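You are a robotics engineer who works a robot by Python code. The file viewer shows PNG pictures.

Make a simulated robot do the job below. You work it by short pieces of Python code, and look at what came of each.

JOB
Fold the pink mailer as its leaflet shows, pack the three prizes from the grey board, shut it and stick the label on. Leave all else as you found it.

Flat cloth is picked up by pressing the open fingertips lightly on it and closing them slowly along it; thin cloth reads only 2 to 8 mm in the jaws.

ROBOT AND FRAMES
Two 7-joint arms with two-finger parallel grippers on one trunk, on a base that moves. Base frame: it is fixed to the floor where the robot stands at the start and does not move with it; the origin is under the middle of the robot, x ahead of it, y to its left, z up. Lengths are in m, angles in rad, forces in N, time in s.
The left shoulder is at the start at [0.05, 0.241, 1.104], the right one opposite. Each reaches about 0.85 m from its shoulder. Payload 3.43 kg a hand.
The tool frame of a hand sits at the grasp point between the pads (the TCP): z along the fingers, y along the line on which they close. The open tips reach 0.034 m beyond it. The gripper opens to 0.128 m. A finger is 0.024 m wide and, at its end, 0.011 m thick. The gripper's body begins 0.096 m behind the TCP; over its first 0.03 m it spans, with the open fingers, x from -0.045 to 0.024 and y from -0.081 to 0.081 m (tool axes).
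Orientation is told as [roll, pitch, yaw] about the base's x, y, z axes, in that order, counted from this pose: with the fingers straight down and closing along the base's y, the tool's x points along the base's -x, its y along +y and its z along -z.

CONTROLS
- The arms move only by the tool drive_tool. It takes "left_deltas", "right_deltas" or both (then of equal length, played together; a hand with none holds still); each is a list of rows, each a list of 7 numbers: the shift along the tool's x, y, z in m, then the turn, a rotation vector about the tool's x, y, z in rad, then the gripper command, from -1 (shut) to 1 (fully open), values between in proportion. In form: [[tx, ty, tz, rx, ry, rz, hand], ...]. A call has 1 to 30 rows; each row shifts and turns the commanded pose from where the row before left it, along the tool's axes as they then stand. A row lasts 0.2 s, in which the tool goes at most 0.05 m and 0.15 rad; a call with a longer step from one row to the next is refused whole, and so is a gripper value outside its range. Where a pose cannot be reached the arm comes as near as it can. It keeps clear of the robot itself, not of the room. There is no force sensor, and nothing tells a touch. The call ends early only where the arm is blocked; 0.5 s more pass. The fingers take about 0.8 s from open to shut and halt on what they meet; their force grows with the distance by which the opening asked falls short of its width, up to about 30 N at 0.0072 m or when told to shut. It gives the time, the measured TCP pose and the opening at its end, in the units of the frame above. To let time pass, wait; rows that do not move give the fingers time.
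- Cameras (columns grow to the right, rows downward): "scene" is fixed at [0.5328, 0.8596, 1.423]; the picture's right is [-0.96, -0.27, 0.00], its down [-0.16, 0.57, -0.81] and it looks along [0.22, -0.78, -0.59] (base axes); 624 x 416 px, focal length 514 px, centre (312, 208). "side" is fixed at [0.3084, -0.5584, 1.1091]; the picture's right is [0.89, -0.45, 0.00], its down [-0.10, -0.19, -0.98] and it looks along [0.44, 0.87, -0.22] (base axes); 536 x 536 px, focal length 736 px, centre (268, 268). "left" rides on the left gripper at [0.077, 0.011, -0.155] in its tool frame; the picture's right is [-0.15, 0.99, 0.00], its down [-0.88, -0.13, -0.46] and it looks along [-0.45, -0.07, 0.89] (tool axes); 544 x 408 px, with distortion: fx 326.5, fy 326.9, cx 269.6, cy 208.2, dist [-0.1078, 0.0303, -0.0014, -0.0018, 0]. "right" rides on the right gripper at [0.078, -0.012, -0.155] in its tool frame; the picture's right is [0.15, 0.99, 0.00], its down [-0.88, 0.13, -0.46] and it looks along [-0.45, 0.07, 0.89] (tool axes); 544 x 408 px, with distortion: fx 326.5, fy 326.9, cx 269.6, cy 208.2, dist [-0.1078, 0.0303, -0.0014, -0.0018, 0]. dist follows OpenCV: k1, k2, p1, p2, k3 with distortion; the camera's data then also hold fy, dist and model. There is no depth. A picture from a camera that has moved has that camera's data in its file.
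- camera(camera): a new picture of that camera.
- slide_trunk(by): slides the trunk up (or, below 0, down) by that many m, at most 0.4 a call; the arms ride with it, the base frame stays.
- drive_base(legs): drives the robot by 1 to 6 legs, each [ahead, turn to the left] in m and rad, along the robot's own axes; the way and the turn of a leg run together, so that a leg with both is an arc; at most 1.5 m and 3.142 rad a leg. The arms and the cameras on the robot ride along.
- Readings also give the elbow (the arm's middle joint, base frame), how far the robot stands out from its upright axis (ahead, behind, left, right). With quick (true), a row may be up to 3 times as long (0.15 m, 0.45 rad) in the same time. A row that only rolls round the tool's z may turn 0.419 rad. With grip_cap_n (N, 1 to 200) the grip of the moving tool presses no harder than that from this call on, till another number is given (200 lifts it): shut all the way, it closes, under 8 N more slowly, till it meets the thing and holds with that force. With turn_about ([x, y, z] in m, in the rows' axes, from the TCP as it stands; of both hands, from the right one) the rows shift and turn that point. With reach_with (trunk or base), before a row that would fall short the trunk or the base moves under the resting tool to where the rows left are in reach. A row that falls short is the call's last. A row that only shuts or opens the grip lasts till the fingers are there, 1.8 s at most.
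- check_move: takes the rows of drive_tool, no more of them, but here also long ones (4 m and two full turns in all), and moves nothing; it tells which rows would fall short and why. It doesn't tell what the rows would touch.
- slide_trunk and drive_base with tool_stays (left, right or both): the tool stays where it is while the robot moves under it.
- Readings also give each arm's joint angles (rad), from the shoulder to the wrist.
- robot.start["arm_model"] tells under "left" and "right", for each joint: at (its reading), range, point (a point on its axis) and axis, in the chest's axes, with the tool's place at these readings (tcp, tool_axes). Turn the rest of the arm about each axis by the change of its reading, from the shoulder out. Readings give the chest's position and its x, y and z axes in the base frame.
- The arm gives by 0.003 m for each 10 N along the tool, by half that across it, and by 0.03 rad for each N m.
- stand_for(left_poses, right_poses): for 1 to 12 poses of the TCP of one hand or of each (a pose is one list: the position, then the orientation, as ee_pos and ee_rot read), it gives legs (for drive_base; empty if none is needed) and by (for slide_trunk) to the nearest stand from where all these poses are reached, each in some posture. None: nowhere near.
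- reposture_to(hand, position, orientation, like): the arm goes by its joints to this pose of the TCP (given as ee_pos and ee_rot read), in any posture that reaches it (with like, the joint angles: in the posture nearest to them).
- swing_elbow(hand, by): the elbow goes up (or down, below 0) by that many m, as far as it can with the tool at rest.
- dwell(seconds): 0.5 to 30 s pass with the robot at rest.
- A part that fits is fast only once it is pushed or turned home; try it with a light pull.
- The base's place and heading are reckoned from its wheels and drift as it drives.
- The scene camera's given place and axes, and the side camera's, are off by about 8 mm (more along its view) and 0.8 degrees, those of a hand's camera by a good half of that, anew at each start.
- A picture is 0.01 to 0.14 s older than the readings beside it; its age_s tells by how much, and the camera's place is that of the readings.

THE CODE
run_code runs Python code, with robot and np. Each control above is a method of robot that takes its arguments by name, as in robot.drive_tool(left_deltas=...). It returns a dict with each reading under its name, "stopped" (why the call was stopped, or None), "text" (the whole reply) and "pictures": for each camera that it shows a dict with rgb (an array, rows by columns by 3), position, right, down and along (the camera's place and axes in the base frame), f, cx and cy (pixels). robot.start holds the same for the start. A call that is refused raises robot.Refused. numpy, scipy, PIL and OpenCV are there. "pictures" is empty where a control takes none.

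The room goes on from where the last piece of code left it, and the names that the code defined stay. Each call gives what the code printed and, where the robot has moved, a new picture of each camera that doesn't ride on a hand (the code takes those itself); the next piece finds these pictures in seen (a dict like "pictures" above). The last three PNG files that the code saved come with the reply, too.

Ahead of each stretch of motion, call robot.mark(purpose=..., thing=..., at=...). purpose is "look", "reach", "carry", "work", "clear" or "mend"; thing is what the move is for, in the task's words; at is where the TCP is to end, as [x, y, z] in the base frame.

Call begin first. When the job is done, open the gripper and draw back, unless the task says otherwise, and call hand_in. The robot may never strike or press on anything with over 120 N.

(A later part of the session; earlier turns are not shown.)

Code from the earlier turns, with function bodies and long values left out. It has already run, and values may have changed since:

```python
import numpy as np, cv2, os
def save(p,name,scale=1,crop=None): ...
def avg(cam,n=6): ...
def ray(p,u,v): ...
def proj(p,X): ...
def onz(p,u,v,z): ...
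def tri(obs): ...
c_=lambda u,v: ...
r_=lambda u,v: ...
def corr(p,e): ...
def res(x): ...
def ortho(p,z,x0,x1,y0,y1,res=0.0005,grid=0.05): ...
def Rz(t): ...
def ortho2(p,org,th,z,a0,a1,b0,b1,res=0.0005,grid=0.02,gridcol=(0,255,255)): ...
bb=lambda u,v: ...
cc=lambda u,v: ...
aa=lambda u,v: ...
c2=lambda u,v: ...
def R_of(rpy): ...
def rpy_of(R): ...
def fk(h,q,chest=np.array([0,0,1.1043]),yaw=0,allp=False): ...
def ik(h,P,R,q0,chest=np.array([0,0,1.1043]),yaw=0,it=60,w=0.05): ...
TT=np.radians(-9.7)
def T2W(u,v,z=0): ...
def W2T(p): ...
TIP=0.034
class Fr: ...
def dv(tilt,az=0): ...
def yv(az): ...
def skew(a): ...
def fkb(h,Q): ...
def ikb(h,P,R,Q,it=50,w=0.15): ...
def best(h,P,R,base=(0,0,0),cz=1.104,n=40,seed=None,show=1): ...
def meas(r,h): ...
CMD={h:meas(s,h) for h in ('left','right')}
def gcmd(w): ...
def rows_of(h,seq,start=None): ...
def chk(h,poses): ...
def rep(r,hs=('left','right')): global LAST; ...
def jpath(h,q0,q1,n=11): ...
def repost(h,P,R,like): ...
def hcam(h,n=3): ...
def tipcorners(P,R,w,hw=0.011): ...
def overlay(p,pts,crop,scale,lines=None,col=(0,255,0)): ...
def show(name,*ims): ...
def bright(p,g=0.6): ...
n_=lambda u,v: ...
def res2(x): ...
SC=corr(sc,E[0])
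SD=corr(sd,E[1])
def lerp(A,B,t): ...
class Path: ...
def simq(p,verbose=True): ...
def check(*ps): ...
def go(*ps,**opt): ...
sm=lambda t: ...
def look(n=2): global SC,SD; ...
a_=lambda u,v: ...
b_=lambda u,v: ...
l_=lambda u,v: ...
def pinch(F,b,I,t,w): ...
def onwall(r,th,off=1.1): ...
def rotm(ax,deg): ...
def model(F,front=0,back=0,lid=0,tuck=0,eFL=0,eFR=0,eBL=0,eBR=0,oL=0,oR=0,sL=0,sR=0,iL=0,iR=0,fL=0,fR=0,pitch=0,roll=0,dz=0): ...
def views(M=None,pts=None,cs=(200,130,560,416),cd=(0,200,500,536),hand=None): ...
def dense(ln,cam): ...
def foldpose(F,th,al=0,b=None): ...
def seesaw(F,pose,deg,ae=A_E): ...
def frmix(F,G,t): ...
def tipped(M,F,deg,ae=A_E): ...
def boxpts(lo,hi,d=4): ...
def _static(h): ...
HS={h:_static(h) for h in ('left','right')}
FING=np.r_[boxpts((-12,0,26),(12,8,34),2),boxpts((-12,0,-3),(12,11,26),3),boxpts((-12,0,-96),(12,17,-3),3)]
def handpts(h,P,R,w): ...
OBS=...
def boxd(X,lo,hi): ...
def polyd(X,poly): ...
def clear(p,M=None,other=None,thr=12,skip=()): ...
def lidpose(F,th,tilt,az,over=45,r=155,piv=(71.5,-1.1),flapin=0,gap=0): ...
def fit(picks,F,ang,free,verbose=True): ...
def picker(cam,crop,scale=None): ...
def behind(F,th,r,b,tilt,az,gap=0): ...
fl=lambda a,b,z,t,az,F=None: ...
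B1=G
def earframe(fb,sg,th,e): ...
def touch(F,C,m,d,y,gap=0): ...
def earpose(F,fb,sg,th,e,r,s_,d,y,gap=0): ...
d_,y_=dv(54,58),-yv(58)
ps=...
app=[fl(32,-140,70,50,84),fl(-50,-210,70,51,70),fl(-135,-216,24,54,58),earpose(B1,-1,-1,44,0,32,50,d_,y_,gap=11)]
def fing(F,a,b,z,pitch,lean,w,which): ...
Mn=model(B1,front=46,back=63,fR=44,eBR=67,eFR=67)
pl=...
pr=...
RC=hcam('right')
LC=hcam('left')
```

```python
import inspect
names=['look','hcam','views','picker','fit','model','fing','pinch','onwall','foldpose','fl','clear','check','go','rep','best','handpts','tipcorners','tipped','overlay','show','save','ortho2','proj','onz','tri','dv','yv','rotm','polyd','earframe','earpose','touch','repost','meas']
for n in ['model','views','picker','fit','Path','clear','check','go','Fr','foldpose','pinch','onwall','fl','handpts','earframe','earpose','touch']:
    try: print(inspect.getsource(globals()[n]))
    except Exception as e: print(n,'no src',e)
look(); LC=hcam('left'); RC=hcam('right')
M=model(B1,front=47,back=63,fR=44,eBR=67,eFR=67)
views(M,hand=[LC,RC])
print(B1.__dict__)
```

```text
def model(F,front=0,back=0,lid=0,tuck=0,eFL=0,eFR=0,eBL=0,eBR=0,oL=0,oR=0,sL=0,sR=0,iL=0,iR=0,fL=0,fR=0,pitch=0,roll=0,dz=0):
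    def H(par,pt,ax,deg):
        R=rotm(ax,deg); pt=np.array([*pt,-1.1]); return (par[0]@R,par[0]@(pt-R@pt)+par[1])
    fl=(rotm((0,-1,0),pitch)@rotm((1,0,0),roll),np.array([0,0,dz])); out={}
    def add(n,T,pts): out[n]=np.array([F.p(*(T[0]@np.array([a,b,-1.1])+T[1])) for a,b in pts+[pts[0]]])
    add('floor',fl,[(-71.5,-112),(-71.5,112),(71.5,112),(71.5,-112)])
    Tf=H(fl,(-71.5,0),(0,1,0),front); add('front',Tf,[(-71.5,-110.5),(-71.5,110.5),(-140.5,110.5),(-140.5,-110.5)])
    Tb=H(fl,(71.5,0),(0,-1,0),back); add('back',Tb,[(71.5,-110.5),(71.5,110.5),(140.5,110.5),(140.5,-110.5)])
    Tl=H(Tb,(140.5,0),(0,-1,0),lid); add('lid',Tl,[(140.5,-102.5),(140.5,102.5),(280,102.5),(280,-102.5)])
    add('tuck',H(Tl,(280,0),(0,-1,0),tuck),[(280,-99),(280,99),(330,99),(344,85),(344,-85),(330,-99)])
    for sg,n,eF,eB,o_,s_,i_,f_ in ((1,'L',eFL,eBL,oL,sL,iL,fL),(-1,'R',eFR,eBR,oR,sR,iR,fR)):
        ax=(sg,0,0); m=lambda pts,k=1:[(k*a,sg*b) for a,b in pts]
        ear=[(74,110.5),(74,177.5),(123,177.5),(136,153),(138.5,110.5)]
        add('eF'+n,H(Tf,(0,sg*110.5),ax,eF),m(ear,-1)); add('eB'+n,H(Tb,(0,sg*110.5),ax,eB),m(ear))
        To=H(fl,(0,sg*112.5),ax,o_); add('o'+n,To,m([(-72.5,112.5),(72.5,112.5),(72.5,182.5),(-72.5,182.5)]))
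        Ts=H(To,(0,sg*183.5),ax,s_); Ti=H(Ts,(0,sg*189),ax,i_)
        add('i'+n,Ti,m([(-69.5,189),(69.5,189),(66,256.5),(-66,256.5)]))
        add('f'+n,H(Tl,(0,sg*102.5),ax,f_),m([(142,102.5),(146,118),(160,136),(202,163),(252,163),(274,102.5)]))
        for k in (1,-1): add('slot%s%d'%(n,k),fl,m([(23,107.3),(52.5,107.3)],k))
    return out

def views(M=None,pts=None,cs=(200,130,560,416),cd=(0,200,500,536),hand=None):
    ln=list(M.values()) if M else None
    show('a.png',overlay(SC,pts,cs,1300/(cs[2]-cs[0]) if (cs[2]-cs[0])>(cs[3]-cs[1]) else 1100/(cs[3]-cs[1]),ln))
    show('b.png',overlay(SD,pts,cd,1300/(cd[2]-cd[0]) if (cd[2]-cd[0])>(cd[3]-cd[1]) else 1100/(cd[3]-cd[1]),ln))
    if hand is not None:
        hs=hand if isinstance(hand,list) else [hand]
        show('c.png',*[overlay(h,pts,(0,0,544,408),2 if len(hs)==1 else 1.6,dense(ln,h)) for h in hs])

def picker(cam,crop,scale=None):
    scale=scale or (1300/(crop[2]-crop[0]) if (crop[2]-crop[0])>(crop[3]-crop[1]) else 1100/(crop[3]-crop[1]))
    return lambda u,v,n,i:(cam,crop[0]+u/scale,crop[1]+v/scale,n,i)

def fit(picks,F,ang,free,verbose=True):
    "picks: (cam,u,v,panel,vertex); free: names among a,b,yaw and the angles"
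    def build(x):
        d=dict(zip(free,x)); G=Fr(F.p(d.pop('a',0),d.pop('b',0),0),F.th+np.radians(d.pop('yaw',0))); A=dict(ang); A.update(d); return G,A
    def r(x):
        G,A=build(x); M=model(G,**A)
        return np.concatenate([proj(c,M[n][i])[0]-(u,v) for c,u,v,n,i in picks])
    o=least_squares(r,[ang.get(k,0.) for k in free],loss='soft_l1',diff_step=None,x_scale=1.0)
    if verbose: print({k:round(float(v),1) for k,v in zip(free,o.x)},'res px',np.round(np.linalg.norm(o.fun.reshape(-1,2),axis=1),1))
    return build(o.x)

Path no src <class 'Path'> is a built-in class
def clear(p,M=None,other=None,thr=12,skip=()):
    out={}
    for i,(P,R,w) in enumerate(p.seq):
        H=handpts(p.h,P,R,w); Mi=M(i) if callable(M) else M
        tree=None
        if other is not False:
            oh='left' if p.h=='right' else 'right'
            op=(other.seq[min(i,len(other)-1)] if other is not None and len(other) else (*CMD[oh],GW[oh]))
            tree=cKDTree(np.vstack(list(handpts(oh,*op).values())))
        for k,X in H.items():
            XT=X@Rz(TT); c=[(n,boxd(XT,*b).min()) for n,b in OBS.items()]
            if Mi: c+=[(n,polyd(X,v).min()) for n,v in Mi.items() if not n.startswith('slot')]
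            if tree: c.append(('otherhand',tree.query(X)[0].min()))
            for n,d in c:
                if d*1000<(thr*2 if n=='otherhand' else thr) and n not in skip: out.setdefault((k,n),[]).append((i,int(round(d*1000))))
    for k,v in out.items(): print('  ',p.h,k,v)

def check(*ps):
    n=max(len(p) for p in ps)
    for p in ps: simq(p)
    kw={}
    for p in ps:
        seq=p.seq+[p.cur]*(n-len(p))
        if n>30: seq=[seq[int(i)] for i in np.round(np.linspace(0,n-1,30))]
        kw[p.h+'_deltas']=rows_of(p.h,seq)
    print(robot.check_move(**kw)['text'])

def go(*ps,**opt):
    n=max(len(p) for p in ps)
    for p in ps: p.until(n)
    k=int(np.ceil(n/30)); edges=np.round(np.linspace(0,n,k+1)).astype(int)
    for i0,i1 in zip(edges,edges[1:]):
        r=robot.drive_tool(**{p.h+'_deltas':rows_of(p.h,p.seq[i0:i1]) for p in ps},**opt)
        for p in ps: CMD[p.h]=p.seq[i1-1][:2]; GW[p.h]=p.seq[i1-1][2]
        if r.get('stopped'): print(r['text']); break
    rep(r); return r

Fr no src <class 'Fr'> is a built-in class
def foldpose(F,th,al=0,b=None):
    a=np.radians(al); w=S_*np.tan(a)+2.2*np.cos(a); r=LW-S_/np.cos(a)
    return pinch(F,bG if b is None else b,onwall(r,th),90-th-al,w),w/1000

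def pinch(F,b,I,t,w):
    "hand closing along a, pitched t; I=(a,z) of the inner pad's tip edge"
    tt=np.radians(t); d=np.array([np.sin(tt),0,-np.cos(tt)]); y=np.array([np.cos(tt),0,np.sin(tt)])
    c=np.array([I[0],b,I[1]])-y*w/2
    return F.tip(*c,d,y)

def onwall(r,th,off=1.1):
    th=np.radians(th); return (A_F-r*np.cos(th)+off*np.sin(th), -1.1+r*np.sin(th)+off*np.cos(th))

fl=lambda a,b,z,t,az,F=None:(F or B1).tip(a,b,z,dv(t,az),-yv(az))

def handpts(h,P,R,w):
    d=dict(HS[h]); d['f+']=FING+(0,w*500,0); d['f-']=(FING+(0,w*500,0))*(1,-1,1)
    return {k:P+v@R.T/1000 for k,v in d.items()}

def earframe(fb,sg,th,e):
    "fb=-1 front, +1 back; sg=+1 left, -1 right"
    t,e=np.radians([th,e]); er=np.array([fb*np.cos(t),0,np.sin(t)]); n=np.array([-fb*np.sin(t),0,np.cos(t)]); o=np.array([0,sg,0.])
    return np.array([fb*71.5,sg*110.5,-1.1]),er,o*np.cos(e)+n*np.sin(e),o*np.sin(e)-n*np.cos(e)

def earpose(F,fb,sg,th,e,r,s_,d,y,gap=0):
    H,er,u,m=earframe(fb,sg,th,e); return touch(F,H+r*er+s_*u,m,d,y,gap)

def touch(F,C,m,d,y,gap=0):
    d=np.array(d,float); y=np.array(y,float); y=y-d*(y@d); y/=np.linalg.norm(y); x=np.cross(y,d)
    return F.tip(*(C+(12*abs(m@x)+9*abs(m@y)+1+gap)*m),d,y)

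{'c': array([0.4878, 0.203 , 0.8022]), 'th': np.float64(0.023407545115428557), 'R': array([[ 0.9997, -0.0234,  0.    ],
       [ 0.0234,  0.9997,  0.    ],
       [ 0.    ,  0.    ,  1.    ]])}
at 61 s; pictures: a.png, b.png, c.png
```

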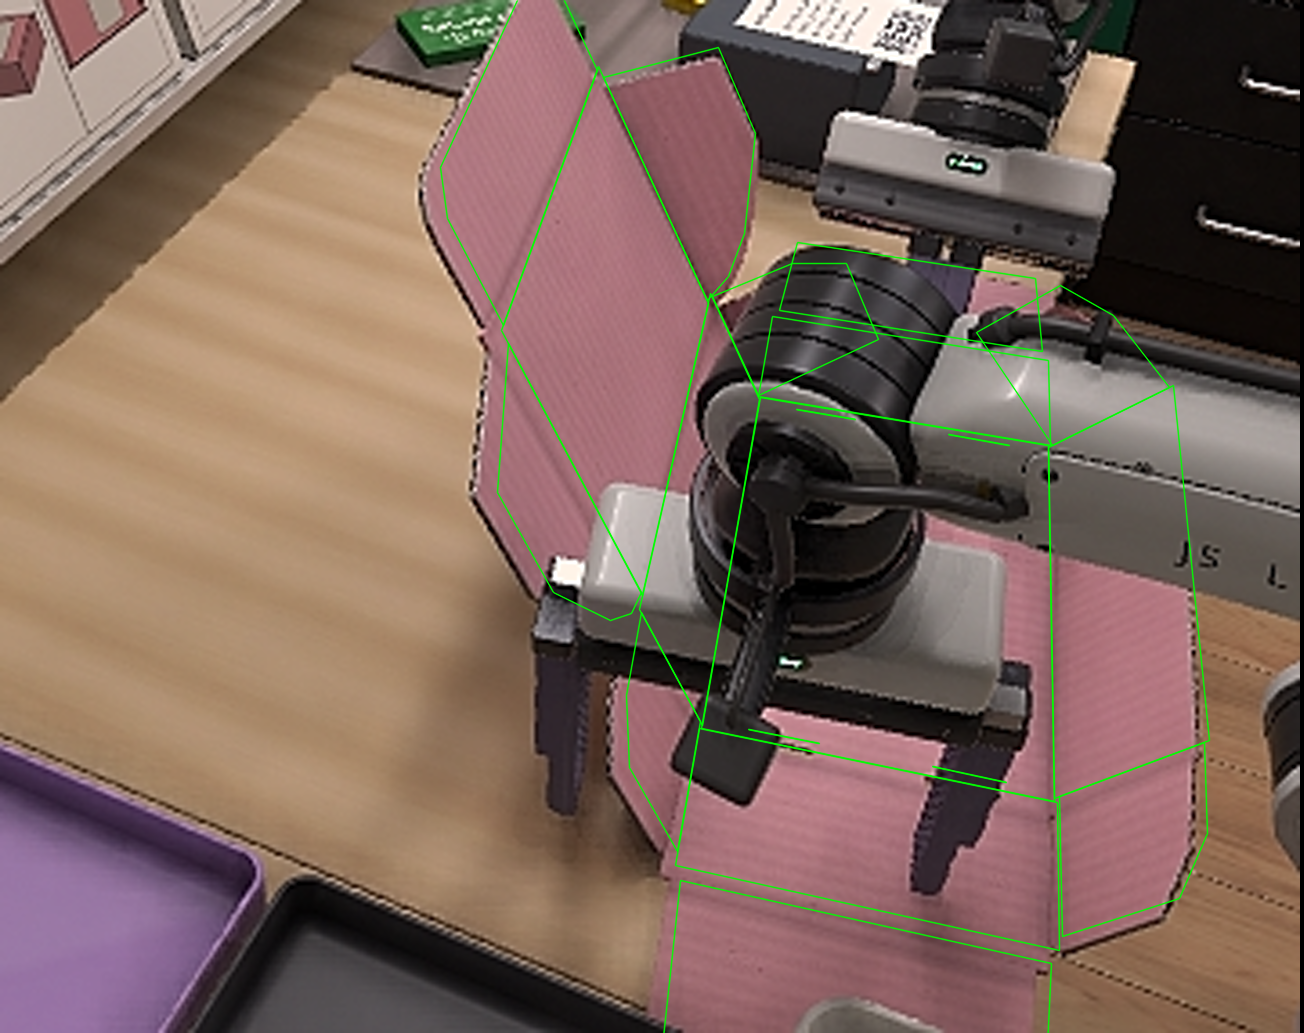

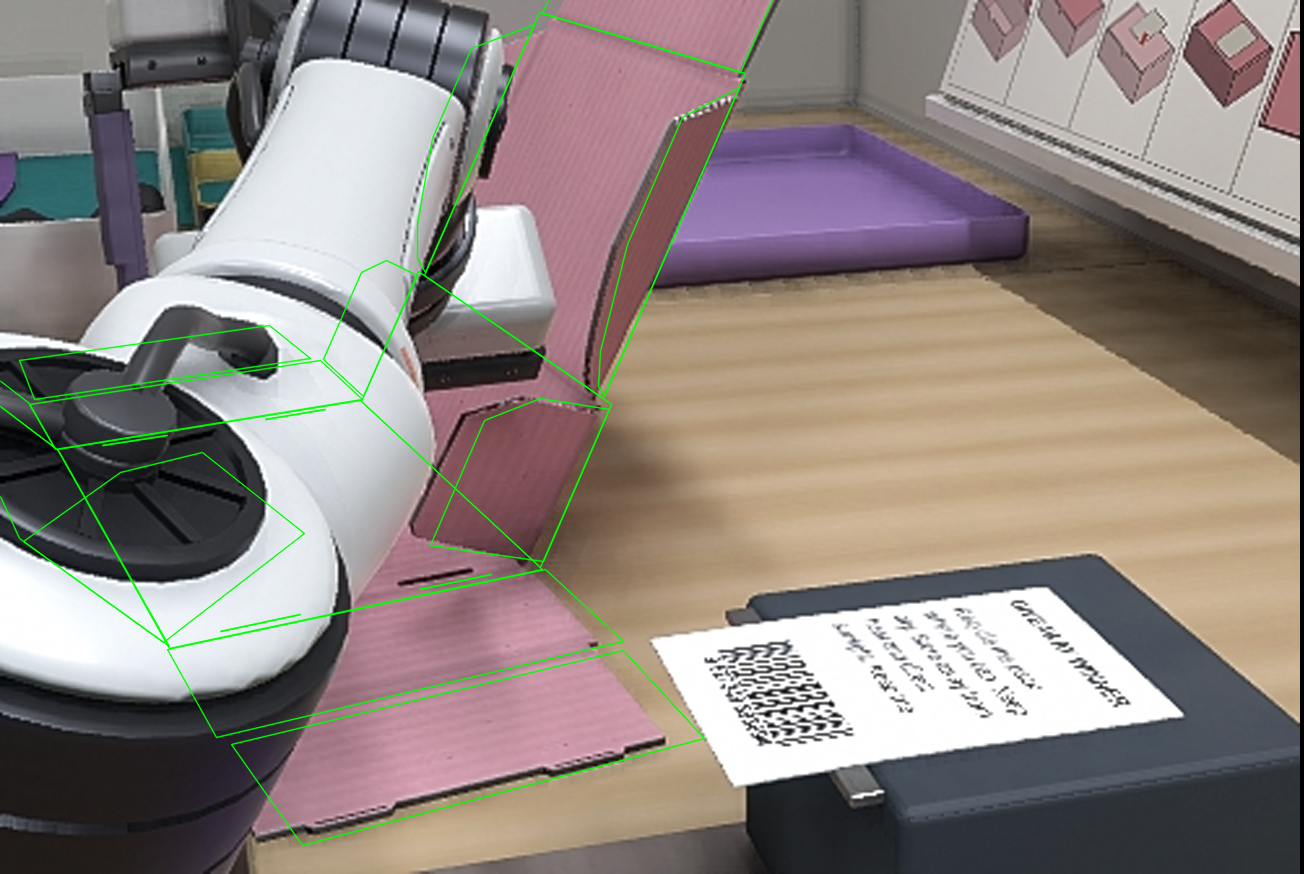

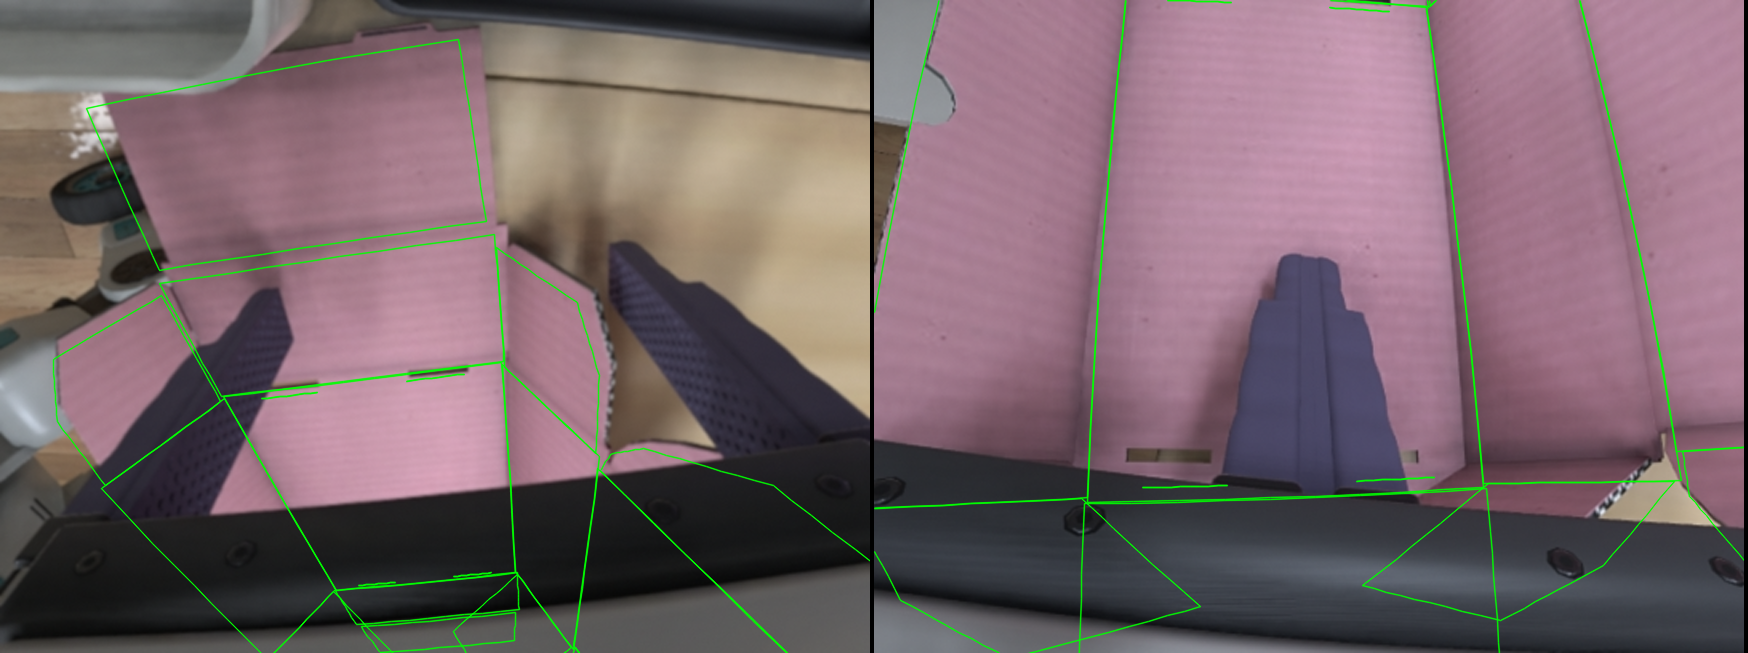

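```python
kd=picker(SD,(0,200,500,536)); ks=picker(SC,(200,130,560,416)); kl=picker(LC,(0,0,544,408),1.6); kr0=picker(RC,(0,0,544,408),1.6)
kr=lambda u,v,n,i:kr0(u-874,v,n,i)
pk=[kd(665,741,'iR',2),kd(253,836,'iR',3),kd(597,643,'oR',2),kd(744,82,'lid',3),kd(413,529,'eBR',1),
    kl(479,29,'iL',2),kl(509,243,'eBL',1),kr(1211,456,'slotR-1',0),kr(1127,455,'slotR-1',1),kr(1418,456,'slotR1',1),
    kl(468,371,'slotL1',1),kl(409,375,'slotL1',0),kl(319,385,'slotL-1',0),
    ks(1060,955,'eFL',1),ks(1165,918,'eFL',2),ks(485,330,'lid',2),ks(472,495,'fL',4)]
G,A=fit(pk,B1,dict(front=47,back=63,fR=44,eBR=67,eFR=67),['a','b','yaw','front','back','eBR'])
Bprev=B1; B1=G; M=model(B1,**A); views(M,hand=[LC,RC])
print(W2T(B1.c),np.degrees(B1.th-TT))
for h in ('left','right'):
    P,R=CMD[h]; print(h,B1.inv(P+R[:,2]*TIP))
print(OBS)
print([m for m in dir(Path) if not m.startswith('__')])
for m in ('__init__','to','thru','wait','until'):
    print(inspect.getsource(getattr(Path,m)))
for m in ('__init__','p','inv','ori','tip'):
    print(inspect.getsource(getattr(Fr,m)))
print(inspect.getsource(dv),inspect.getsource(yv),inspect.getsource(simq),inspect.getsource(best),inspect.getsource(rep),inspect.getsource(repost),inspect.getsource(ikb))
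print({k:(v.min(0),v.max(0)) for k,v in HS['left'].items()},FING.min(0),FING.max(0))
```

```text
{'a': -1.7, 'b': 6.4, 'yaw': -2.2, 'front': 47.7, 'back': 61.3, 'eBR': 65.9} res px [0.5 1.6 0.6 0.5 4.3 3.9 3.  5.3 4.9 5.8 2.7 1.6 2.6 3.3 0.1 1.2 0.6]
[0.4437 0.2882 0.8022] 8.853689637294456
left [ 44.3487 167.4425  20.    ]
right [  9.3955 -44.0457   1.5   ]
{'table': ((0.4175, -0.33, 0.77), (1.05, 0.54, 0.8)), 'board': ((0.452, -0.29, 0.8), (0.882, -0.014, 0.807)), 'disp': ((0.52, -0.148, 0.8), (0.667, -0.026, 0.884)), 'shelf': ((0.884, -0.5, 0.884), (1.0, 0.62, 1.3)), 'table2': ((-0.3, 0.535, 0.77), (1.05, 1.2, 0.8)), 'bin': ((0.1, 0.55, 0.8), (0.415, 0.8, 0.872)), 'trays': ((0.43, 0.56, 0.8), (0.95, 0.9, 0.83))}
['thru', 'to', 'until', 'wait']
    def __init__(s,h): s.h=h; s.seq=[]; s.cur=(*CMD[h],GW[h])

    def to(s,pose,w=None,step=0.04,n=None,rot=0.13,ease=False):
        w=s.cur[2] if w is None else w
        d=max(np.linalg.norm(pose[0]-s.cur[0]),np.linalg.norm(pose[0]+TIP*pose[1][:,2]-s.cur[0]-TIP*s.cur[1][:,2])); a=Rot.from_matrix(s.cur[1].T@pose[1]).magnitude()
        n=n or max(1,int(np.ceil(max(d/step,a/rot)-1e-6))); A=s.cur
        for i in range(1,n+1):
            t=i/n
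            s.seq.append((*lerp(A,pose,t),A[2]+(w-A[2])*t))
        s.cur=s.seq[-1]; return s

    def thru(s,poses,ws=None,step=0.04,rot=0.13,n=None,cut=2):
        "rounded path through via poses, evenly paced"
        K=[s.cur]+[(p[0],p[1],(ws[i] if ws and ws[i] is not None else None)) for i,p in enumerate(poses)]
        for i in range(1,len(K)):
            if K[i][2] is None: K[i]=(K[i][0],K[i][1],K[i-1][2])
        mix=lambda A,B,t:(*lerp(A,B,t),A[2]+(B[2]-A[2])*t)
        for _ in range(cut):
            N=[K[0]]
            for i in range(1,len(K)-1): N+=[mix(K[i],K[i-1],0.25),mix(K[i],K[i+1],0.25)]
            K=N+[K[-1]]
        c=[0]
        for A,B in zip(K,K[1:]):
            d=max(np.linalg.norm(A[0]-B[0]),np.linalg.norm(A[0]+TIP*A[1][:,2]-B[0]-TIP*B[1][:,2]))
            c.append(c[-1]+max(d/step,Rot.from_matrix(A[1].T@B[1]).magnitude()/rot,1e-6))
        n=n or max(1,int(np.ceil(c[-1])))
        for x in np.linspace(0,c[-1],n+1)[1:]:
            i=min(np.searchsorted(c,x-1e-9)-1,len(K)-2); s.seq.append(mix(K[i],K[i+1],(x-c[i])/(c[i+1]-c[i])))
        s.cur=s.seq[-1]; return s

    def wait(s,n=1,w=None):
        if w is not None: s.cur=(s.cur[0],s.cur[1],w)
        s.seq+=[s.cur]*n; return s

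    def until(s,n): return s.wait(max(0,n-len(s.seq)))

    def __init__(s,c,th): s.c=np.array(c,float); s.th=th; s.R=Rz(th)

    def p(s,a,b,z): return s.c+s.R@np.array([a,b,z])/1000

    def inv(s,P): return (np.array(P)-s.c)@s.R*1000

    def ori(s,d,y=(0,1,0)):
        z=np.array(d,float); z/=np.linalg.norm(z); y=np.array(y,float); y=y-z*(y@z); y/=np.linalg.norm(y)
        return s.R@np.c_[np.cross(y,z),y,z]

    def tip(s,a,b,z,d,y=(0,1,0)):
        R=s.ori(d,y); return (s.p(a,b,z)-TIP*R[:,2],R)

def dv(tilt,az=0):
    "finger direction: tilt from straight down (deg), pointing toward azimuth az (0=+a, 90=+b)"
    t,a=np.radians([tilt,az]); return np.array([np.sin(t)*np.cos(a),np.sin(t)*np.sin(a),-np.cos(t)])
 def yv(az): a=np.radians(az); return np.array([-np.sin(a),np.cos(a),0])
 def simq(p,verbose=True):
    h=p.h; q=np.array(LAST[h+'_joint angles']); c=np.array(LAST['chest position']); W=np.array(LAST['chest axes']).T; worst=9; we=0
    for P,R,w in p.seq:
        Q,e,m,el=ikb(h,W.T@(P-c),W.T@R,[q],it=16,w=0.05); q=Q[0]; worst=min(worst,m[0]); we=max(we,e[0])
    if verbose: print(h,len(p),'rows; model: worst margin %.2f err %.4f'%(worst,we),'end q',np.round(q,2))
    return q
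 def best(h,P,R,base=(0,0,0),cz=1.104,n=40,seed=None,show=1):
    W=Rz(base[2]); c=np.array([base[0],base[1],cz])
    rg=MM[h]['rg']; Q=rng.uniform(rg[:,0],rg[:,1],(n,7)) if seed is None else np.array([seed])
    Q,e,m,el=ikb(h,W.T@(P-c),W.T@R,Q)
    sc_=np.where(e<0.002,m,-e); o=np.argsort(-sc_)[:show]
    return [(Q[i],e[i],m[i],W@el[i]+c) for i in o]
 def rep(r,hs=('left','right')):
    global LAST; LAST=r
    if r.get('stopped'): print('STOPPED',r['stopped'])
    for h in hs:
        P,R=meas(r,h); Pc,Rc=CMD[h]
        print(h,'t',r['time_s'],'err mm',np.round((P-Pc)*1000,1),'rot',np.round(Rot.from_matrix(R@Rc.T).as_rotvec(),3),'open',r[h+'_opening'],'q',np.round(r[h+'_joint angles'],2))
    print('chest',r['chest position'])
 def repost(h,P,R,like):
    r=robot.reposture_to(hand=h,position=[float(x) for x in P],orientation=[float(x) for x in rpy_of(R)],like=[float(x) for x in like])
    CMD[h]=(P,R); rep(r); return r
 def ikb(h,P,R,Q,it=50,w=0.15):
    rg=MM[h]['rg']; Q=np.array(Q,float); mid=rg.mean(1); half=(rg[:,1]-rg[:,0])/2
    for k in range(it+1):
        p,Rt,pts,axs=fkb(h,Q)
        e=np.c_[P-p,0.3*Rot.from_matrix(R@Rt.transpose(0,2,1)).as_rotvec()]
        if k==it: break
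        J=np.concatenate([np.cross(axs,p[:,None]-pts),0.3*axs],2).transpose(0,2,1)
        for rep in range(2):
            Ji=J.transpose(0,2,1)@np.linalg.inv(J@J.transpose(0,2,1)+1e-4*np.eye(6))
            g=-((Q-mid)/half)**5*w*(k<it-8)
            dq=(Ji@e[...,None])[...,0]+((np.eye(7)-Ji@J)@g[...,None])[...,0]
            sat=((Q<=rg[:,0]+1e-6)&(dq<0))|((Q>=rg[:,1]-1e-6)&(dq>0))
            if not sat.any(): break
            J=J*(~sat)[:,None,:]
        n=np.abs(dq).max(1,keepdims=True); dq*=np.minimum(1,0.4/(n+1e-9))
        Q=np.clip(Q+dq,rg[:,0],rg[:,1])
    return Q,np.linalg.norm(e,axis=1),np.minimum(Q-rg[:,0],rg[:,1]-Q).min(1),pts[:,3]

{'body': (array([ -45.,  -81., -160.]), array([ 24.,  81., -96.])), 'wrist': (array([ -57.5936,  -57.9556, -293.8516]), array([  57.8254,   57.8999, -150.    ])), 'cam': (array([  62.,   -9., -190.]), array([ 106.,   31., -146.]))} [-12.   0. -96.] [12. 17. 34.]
at 61 s; pictures: a.png, b.png, c.png
```

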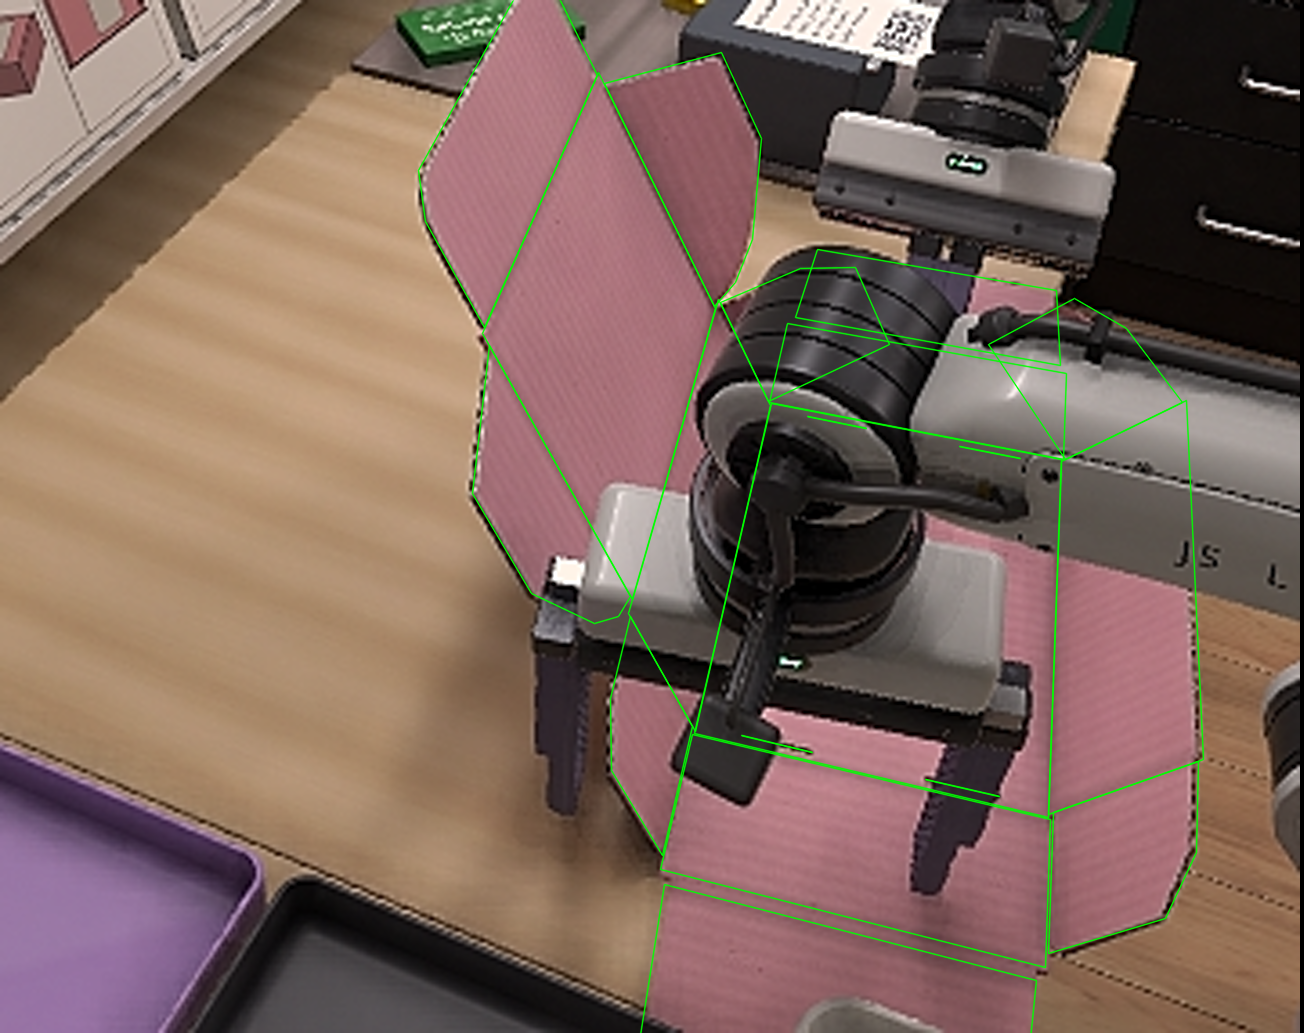

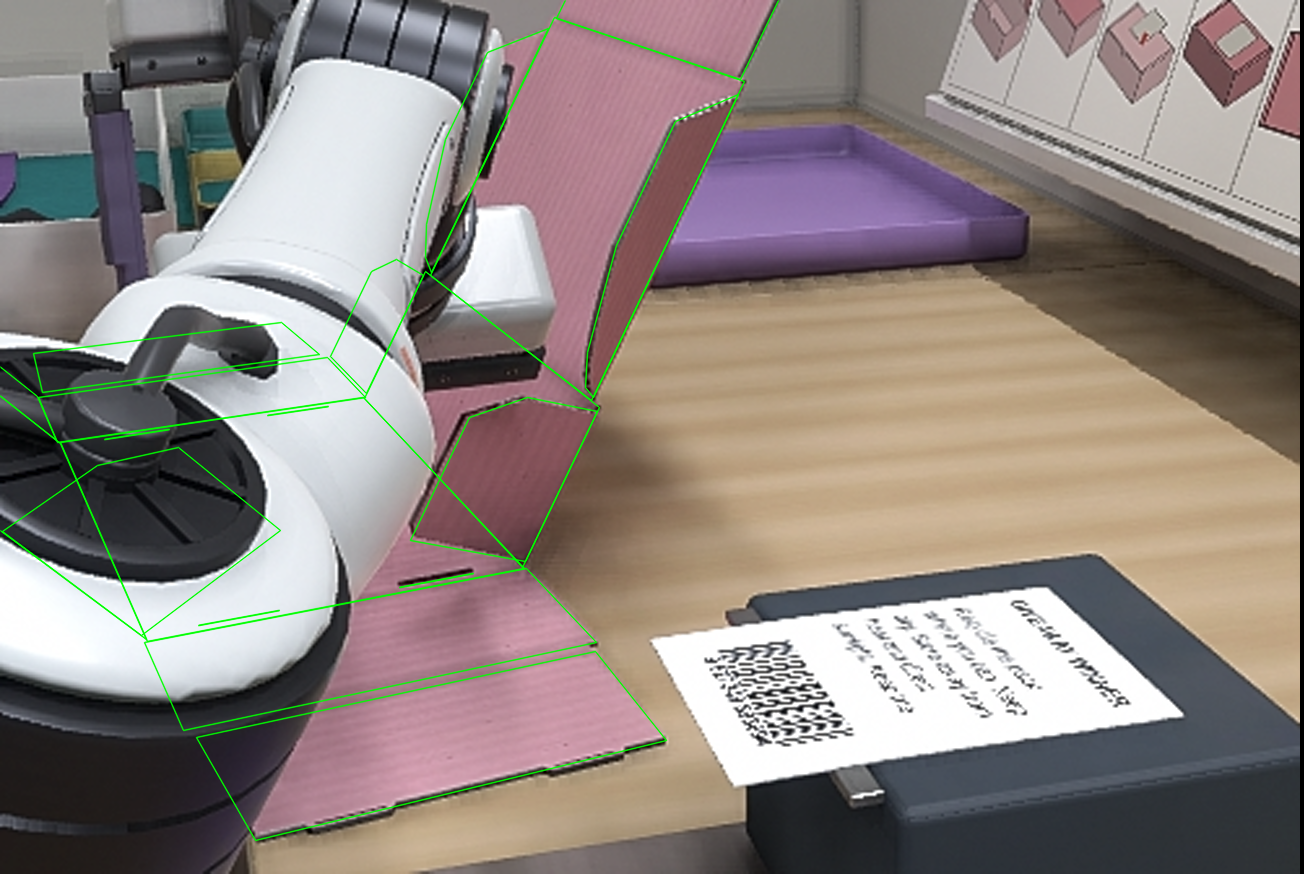

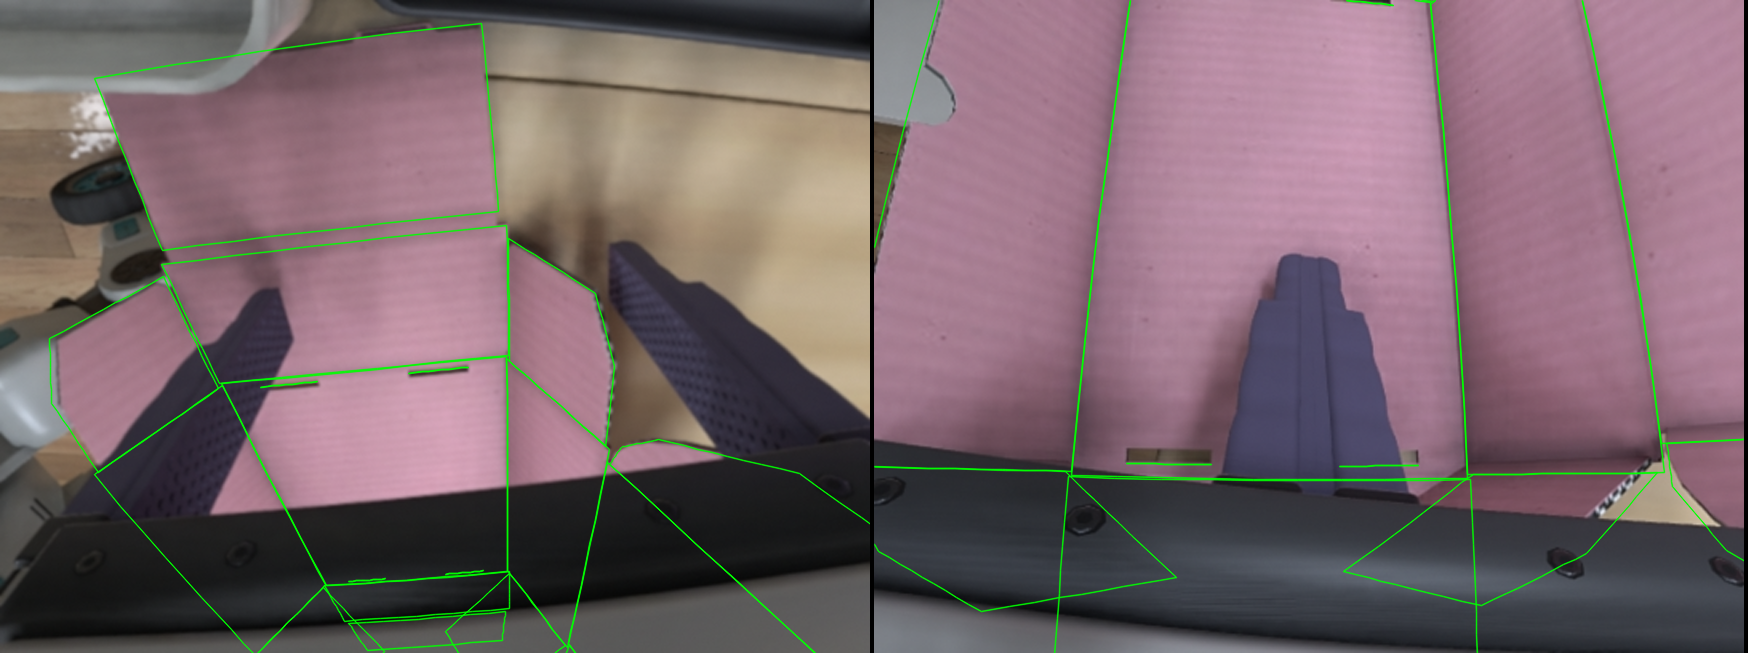

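```python
ANG=dict(front=47.7,back=61.3,fR=44,eBR=66,eFR=67)
Mn=model(B1,**ANG)
pl=Path('left')
K=[((95,166,24),124),((70,161,30),98),((48,147,36),76),((38,125,40),66),((42,103,42),66),((52,88,42),70)]
pl.thru([fing(B1,*c,0,12,w,1) for c,w in K],[w/1000 for c,w in K],step=0.016)
n0=len(pl); print(n0)
clear(pl,Mn,skip=('eBL',))
def earang(h,P,R,w,F,fb,sg,th,keys=('f+','f-')):
    H,er,u,m=earframe(fb,sg,th,0); n=-m; X=np.vstack([handpts(h,P,R,w)[k] for k in keys]); X=F.inv(X)-H
    r=X@er; so=X@u; sn=X@n; s=np.hypot(so,sn); smax=np.interp(r,[2.5,51.5,64.5,67],[67,67,42.5,0],left=-1,right=-1)
    k=s<smax
    if not k.any(): return None
    a=np.degrees(np.arctan2(sn[k],so[k])); a=np.where(a<-120,a+360,a); i=a.argmax(); return round(a[i]),round(r[k][i]),round(s[k][i])
for P,R,w in pl.seq: print(earang('left',P,R,w,B1,1,1,61.3),end=' ')
print(); check(pl)
```

```text
7
(13, 59, 51) (40, 55, 58) (60, 51, 65) (78, 20, 52) (96, 25, 47) (115, 28, 48) (133, 32, 50) 
left 7 rows; model: worst margin 0.55 err 0.0000 end q [ 1.62  1.   -1.62  1.55  1.78 -1.46 -1.05]
every row is in reach
at 61 s; pictures: scene, side
```

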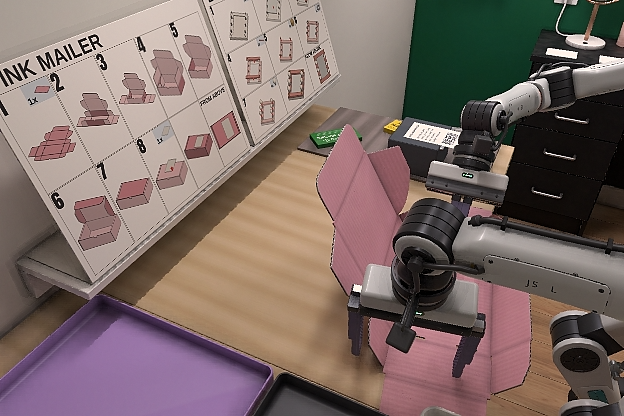

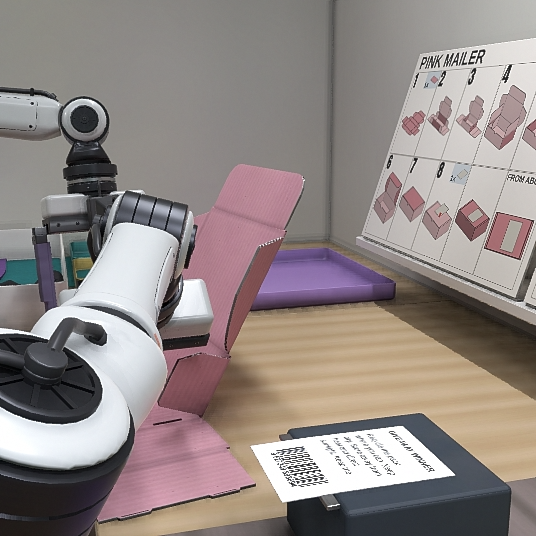

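```python
pl=Path('left')
K=[((95,166,24),124),((70,161,30),98),((48,147,36),76),((38,125,40),66),((42,103,42),66),((54,86,42),70)]
pl.thru([fing(B1,*c,0,12,w,1) for c,w in K],[w/1000 for c,w in K],n=9)
print(earang('left',*pl.cur,B1,1,1,61.3),[round(s[2]*1000) for s in pl.seq])
robot.mark(purpose='work',thing='back-left ear of the pink mailer',at=[float(x) for x in pl.cur[0]])
r=go(pl)
look(); LC=hcam('left'); RC=hcam('right')
views(model(B1,**dict(ANG,eBL=137)),hand=[LC,RC])
```

```text
(136, 33, 50) [124, 108, 90, 77, 70, 66, 66, 68, 70]
left t 62.8 err mm [0.1 0.8 1.7] rot [ 0.003 -0.002  0.002] open 0.07 q [ 1.75  0.98 -1.8   1.54  1.85 -1.39 -1.07]
right t 62.8 err mm [-0.5  0.3  8.2] rot [ 0.009 -0.003  0.003] open 0.0001 q [ 1.13  0.17 -1.25  1.41 -1.79  1.03 -0.38]
chest [-0.0006, -0.0001, 1.1014]
at 63 s; pictures: scene, side, a.png, b.png, c.png
```

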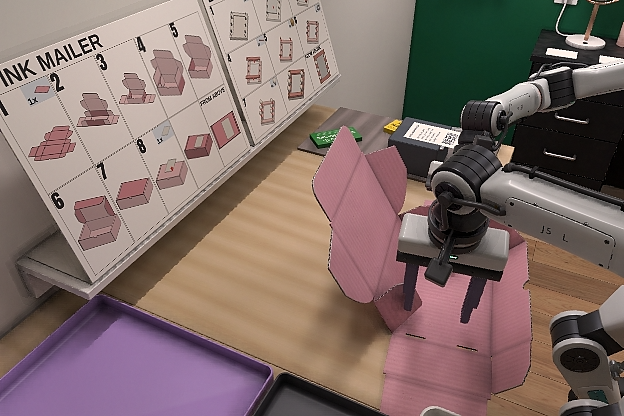

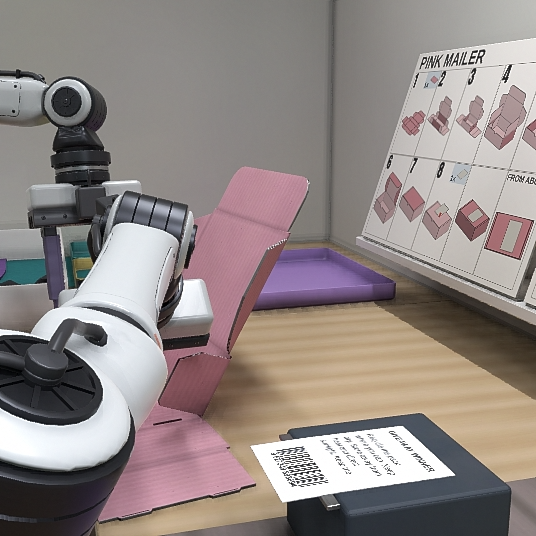

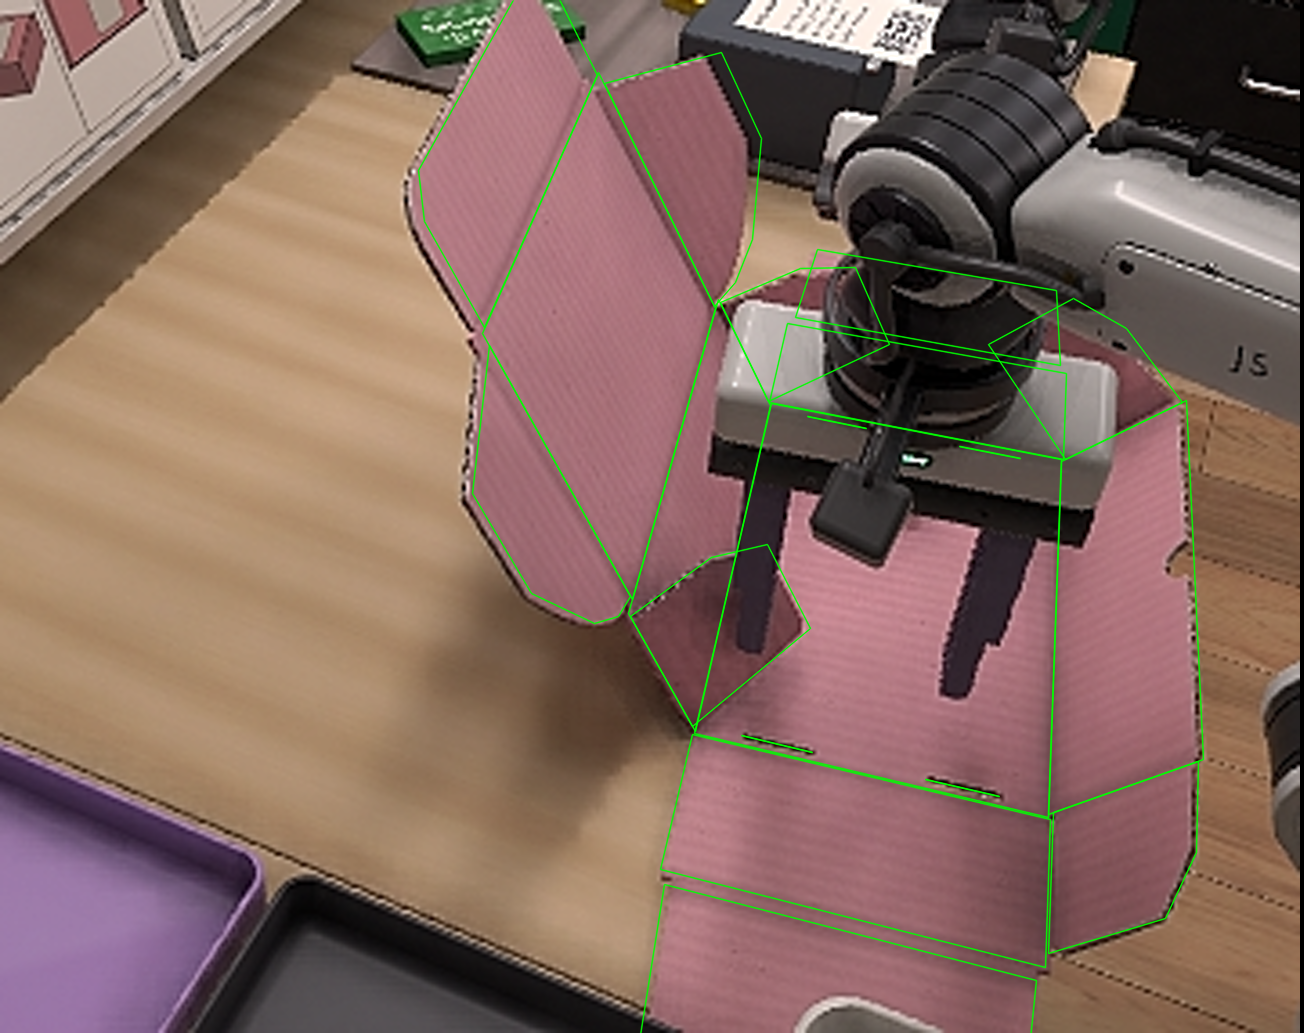

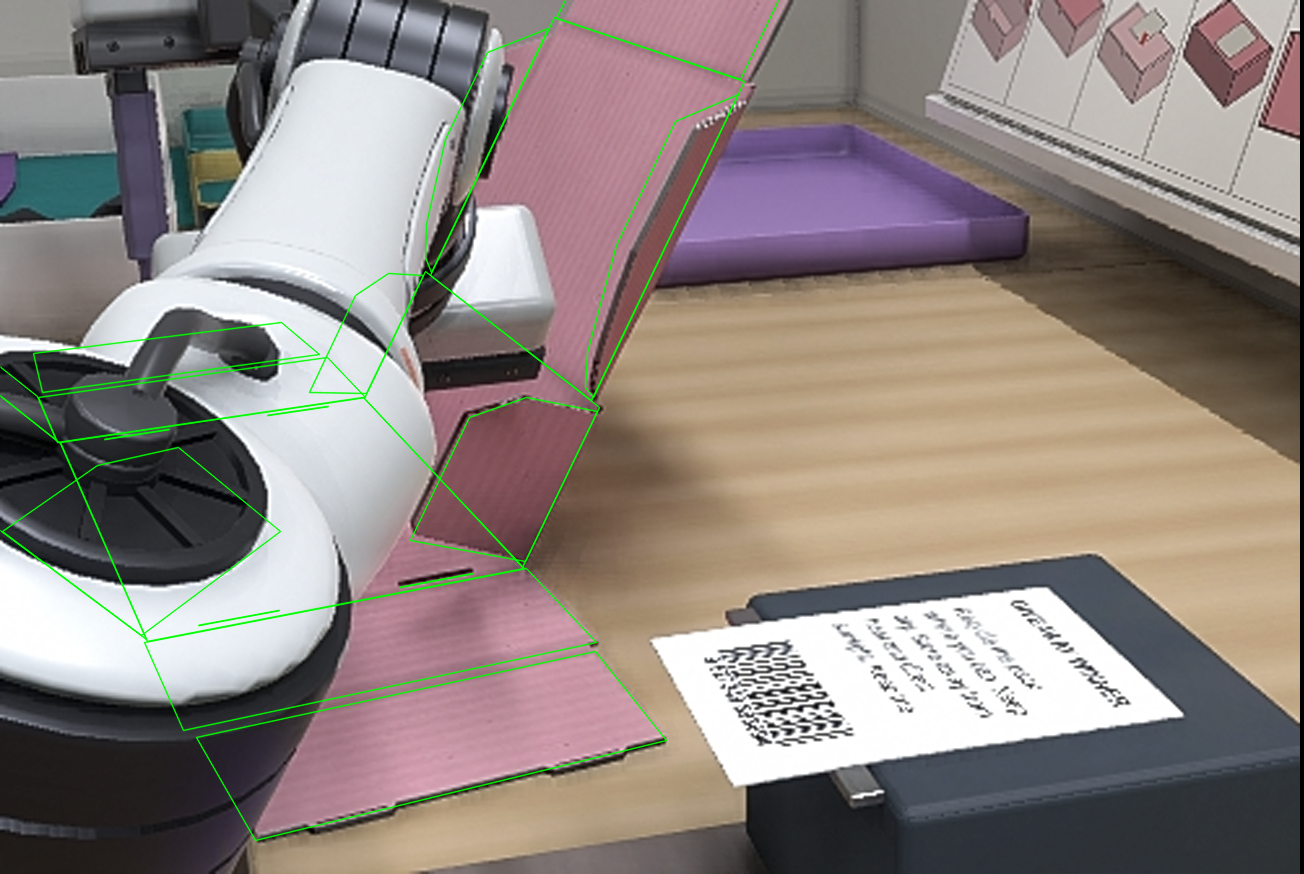

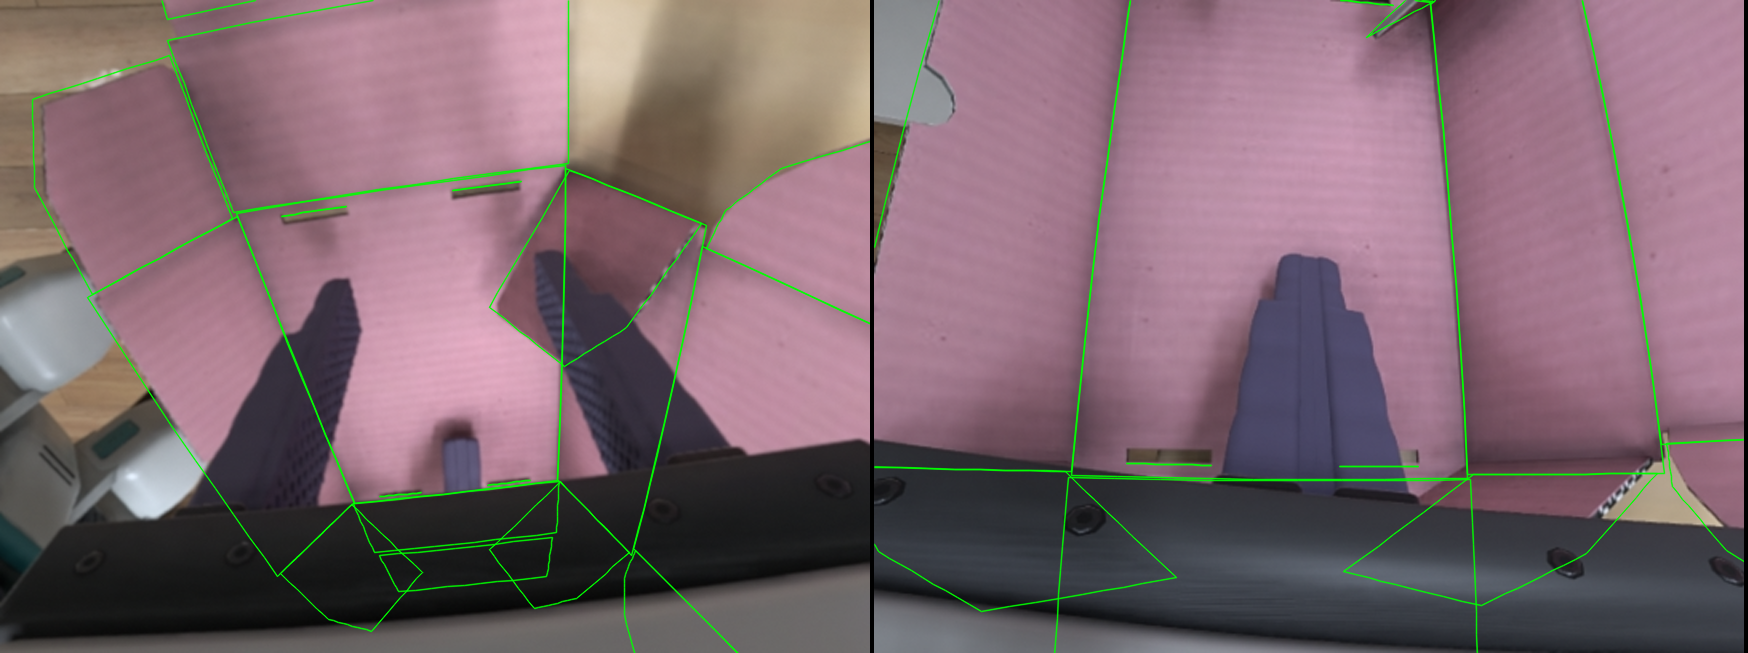

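```python
ANG.update(eBL=70,fR=35)
Mn=model(B1,**ANG)
thF=47.7
def rodL(r,so,sn,w=128,pit=None,lean=0):
    H,er,u,m=earframe(-1,1,thF,0); X=H+r*er+so*u-sn*m
    return fing(B1,*X,pit or 90-thF,lean,w,-1)
pl=Path('left')
pl.thru([fing(B1,45,104,85,8,10,80,1),fing(B1,8,140,128,28,5,105,1),rodL(84,52,-14,120),rodL(40,50,-14,120),rodL(13,49,-13,120)],[0.08,0.105,0.12,0.12,0.12],step=0.04)
n0=len(pl)
def arc(e,s=49):
    e_=np.radians(e); off=12*abs(np.sin(e_))+7*abs(np.cos(e_))+1
    return rodL(12,s*np.cos(e_)+off*np.sin(e_),s*np.sin(e_)-off*np.cos(e_),120)
for e in np.linspace(10,137,9): pl.to(arc(e),n=1)
print(n0,len(pl))
clear(pl,Mn)
for P,R,w in pl.seq[n0-2:]: print(earang('left',P,R,w,B1,-1,1,thF,('f-',)),end=' ')
print()
for P,R,w in pl.seq: print(np.round(B1.inv(P+TIP*R[:,2]-R[:,1]*(w/2+.005))),end=' ')
print(); check(pl)
```

```text
8 17
   left ('f-', 'eFL') [(6, 8), (7, 7), (8, -1), (9, 0), (10, 9)]
   left ('f-', 'oL') [(8, 10)]
(-8, 50, 63) (-7, 17, 62) (6, 58, 38) (22, 58, 40) (38, 58, 43) (55, 46, 47) (72, 20, 50) (88, 16, 54) (106, 61, 41) (123, 61, 45) (140, 49, 50) 
[-41.  99.  65.] [-58. 110.  73.] [-74. 121.  74.] [-92. 133.  72.] [-110.  145.   66.] [-128.  157.   54.] [-115.  161.   26.] [-90. 160.  -0.] [-81. 160.   7.] [-72. 160.  15.] [-63. 157.  23.] [-55. 149.  30.] [-48. 138.  37.] [-43. 124.  41.] [-42. 112.  42.] [-43.  98.  41.] [-47.  84.  37.] 
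left 17 rows; model: worst margin 0.02 err 0.0000 end q [ 1.45  1.37 -1.52  2.38  0.85 -1.18 -0.42]
every row is in reach
at 63 s; pictures: scene, side
```

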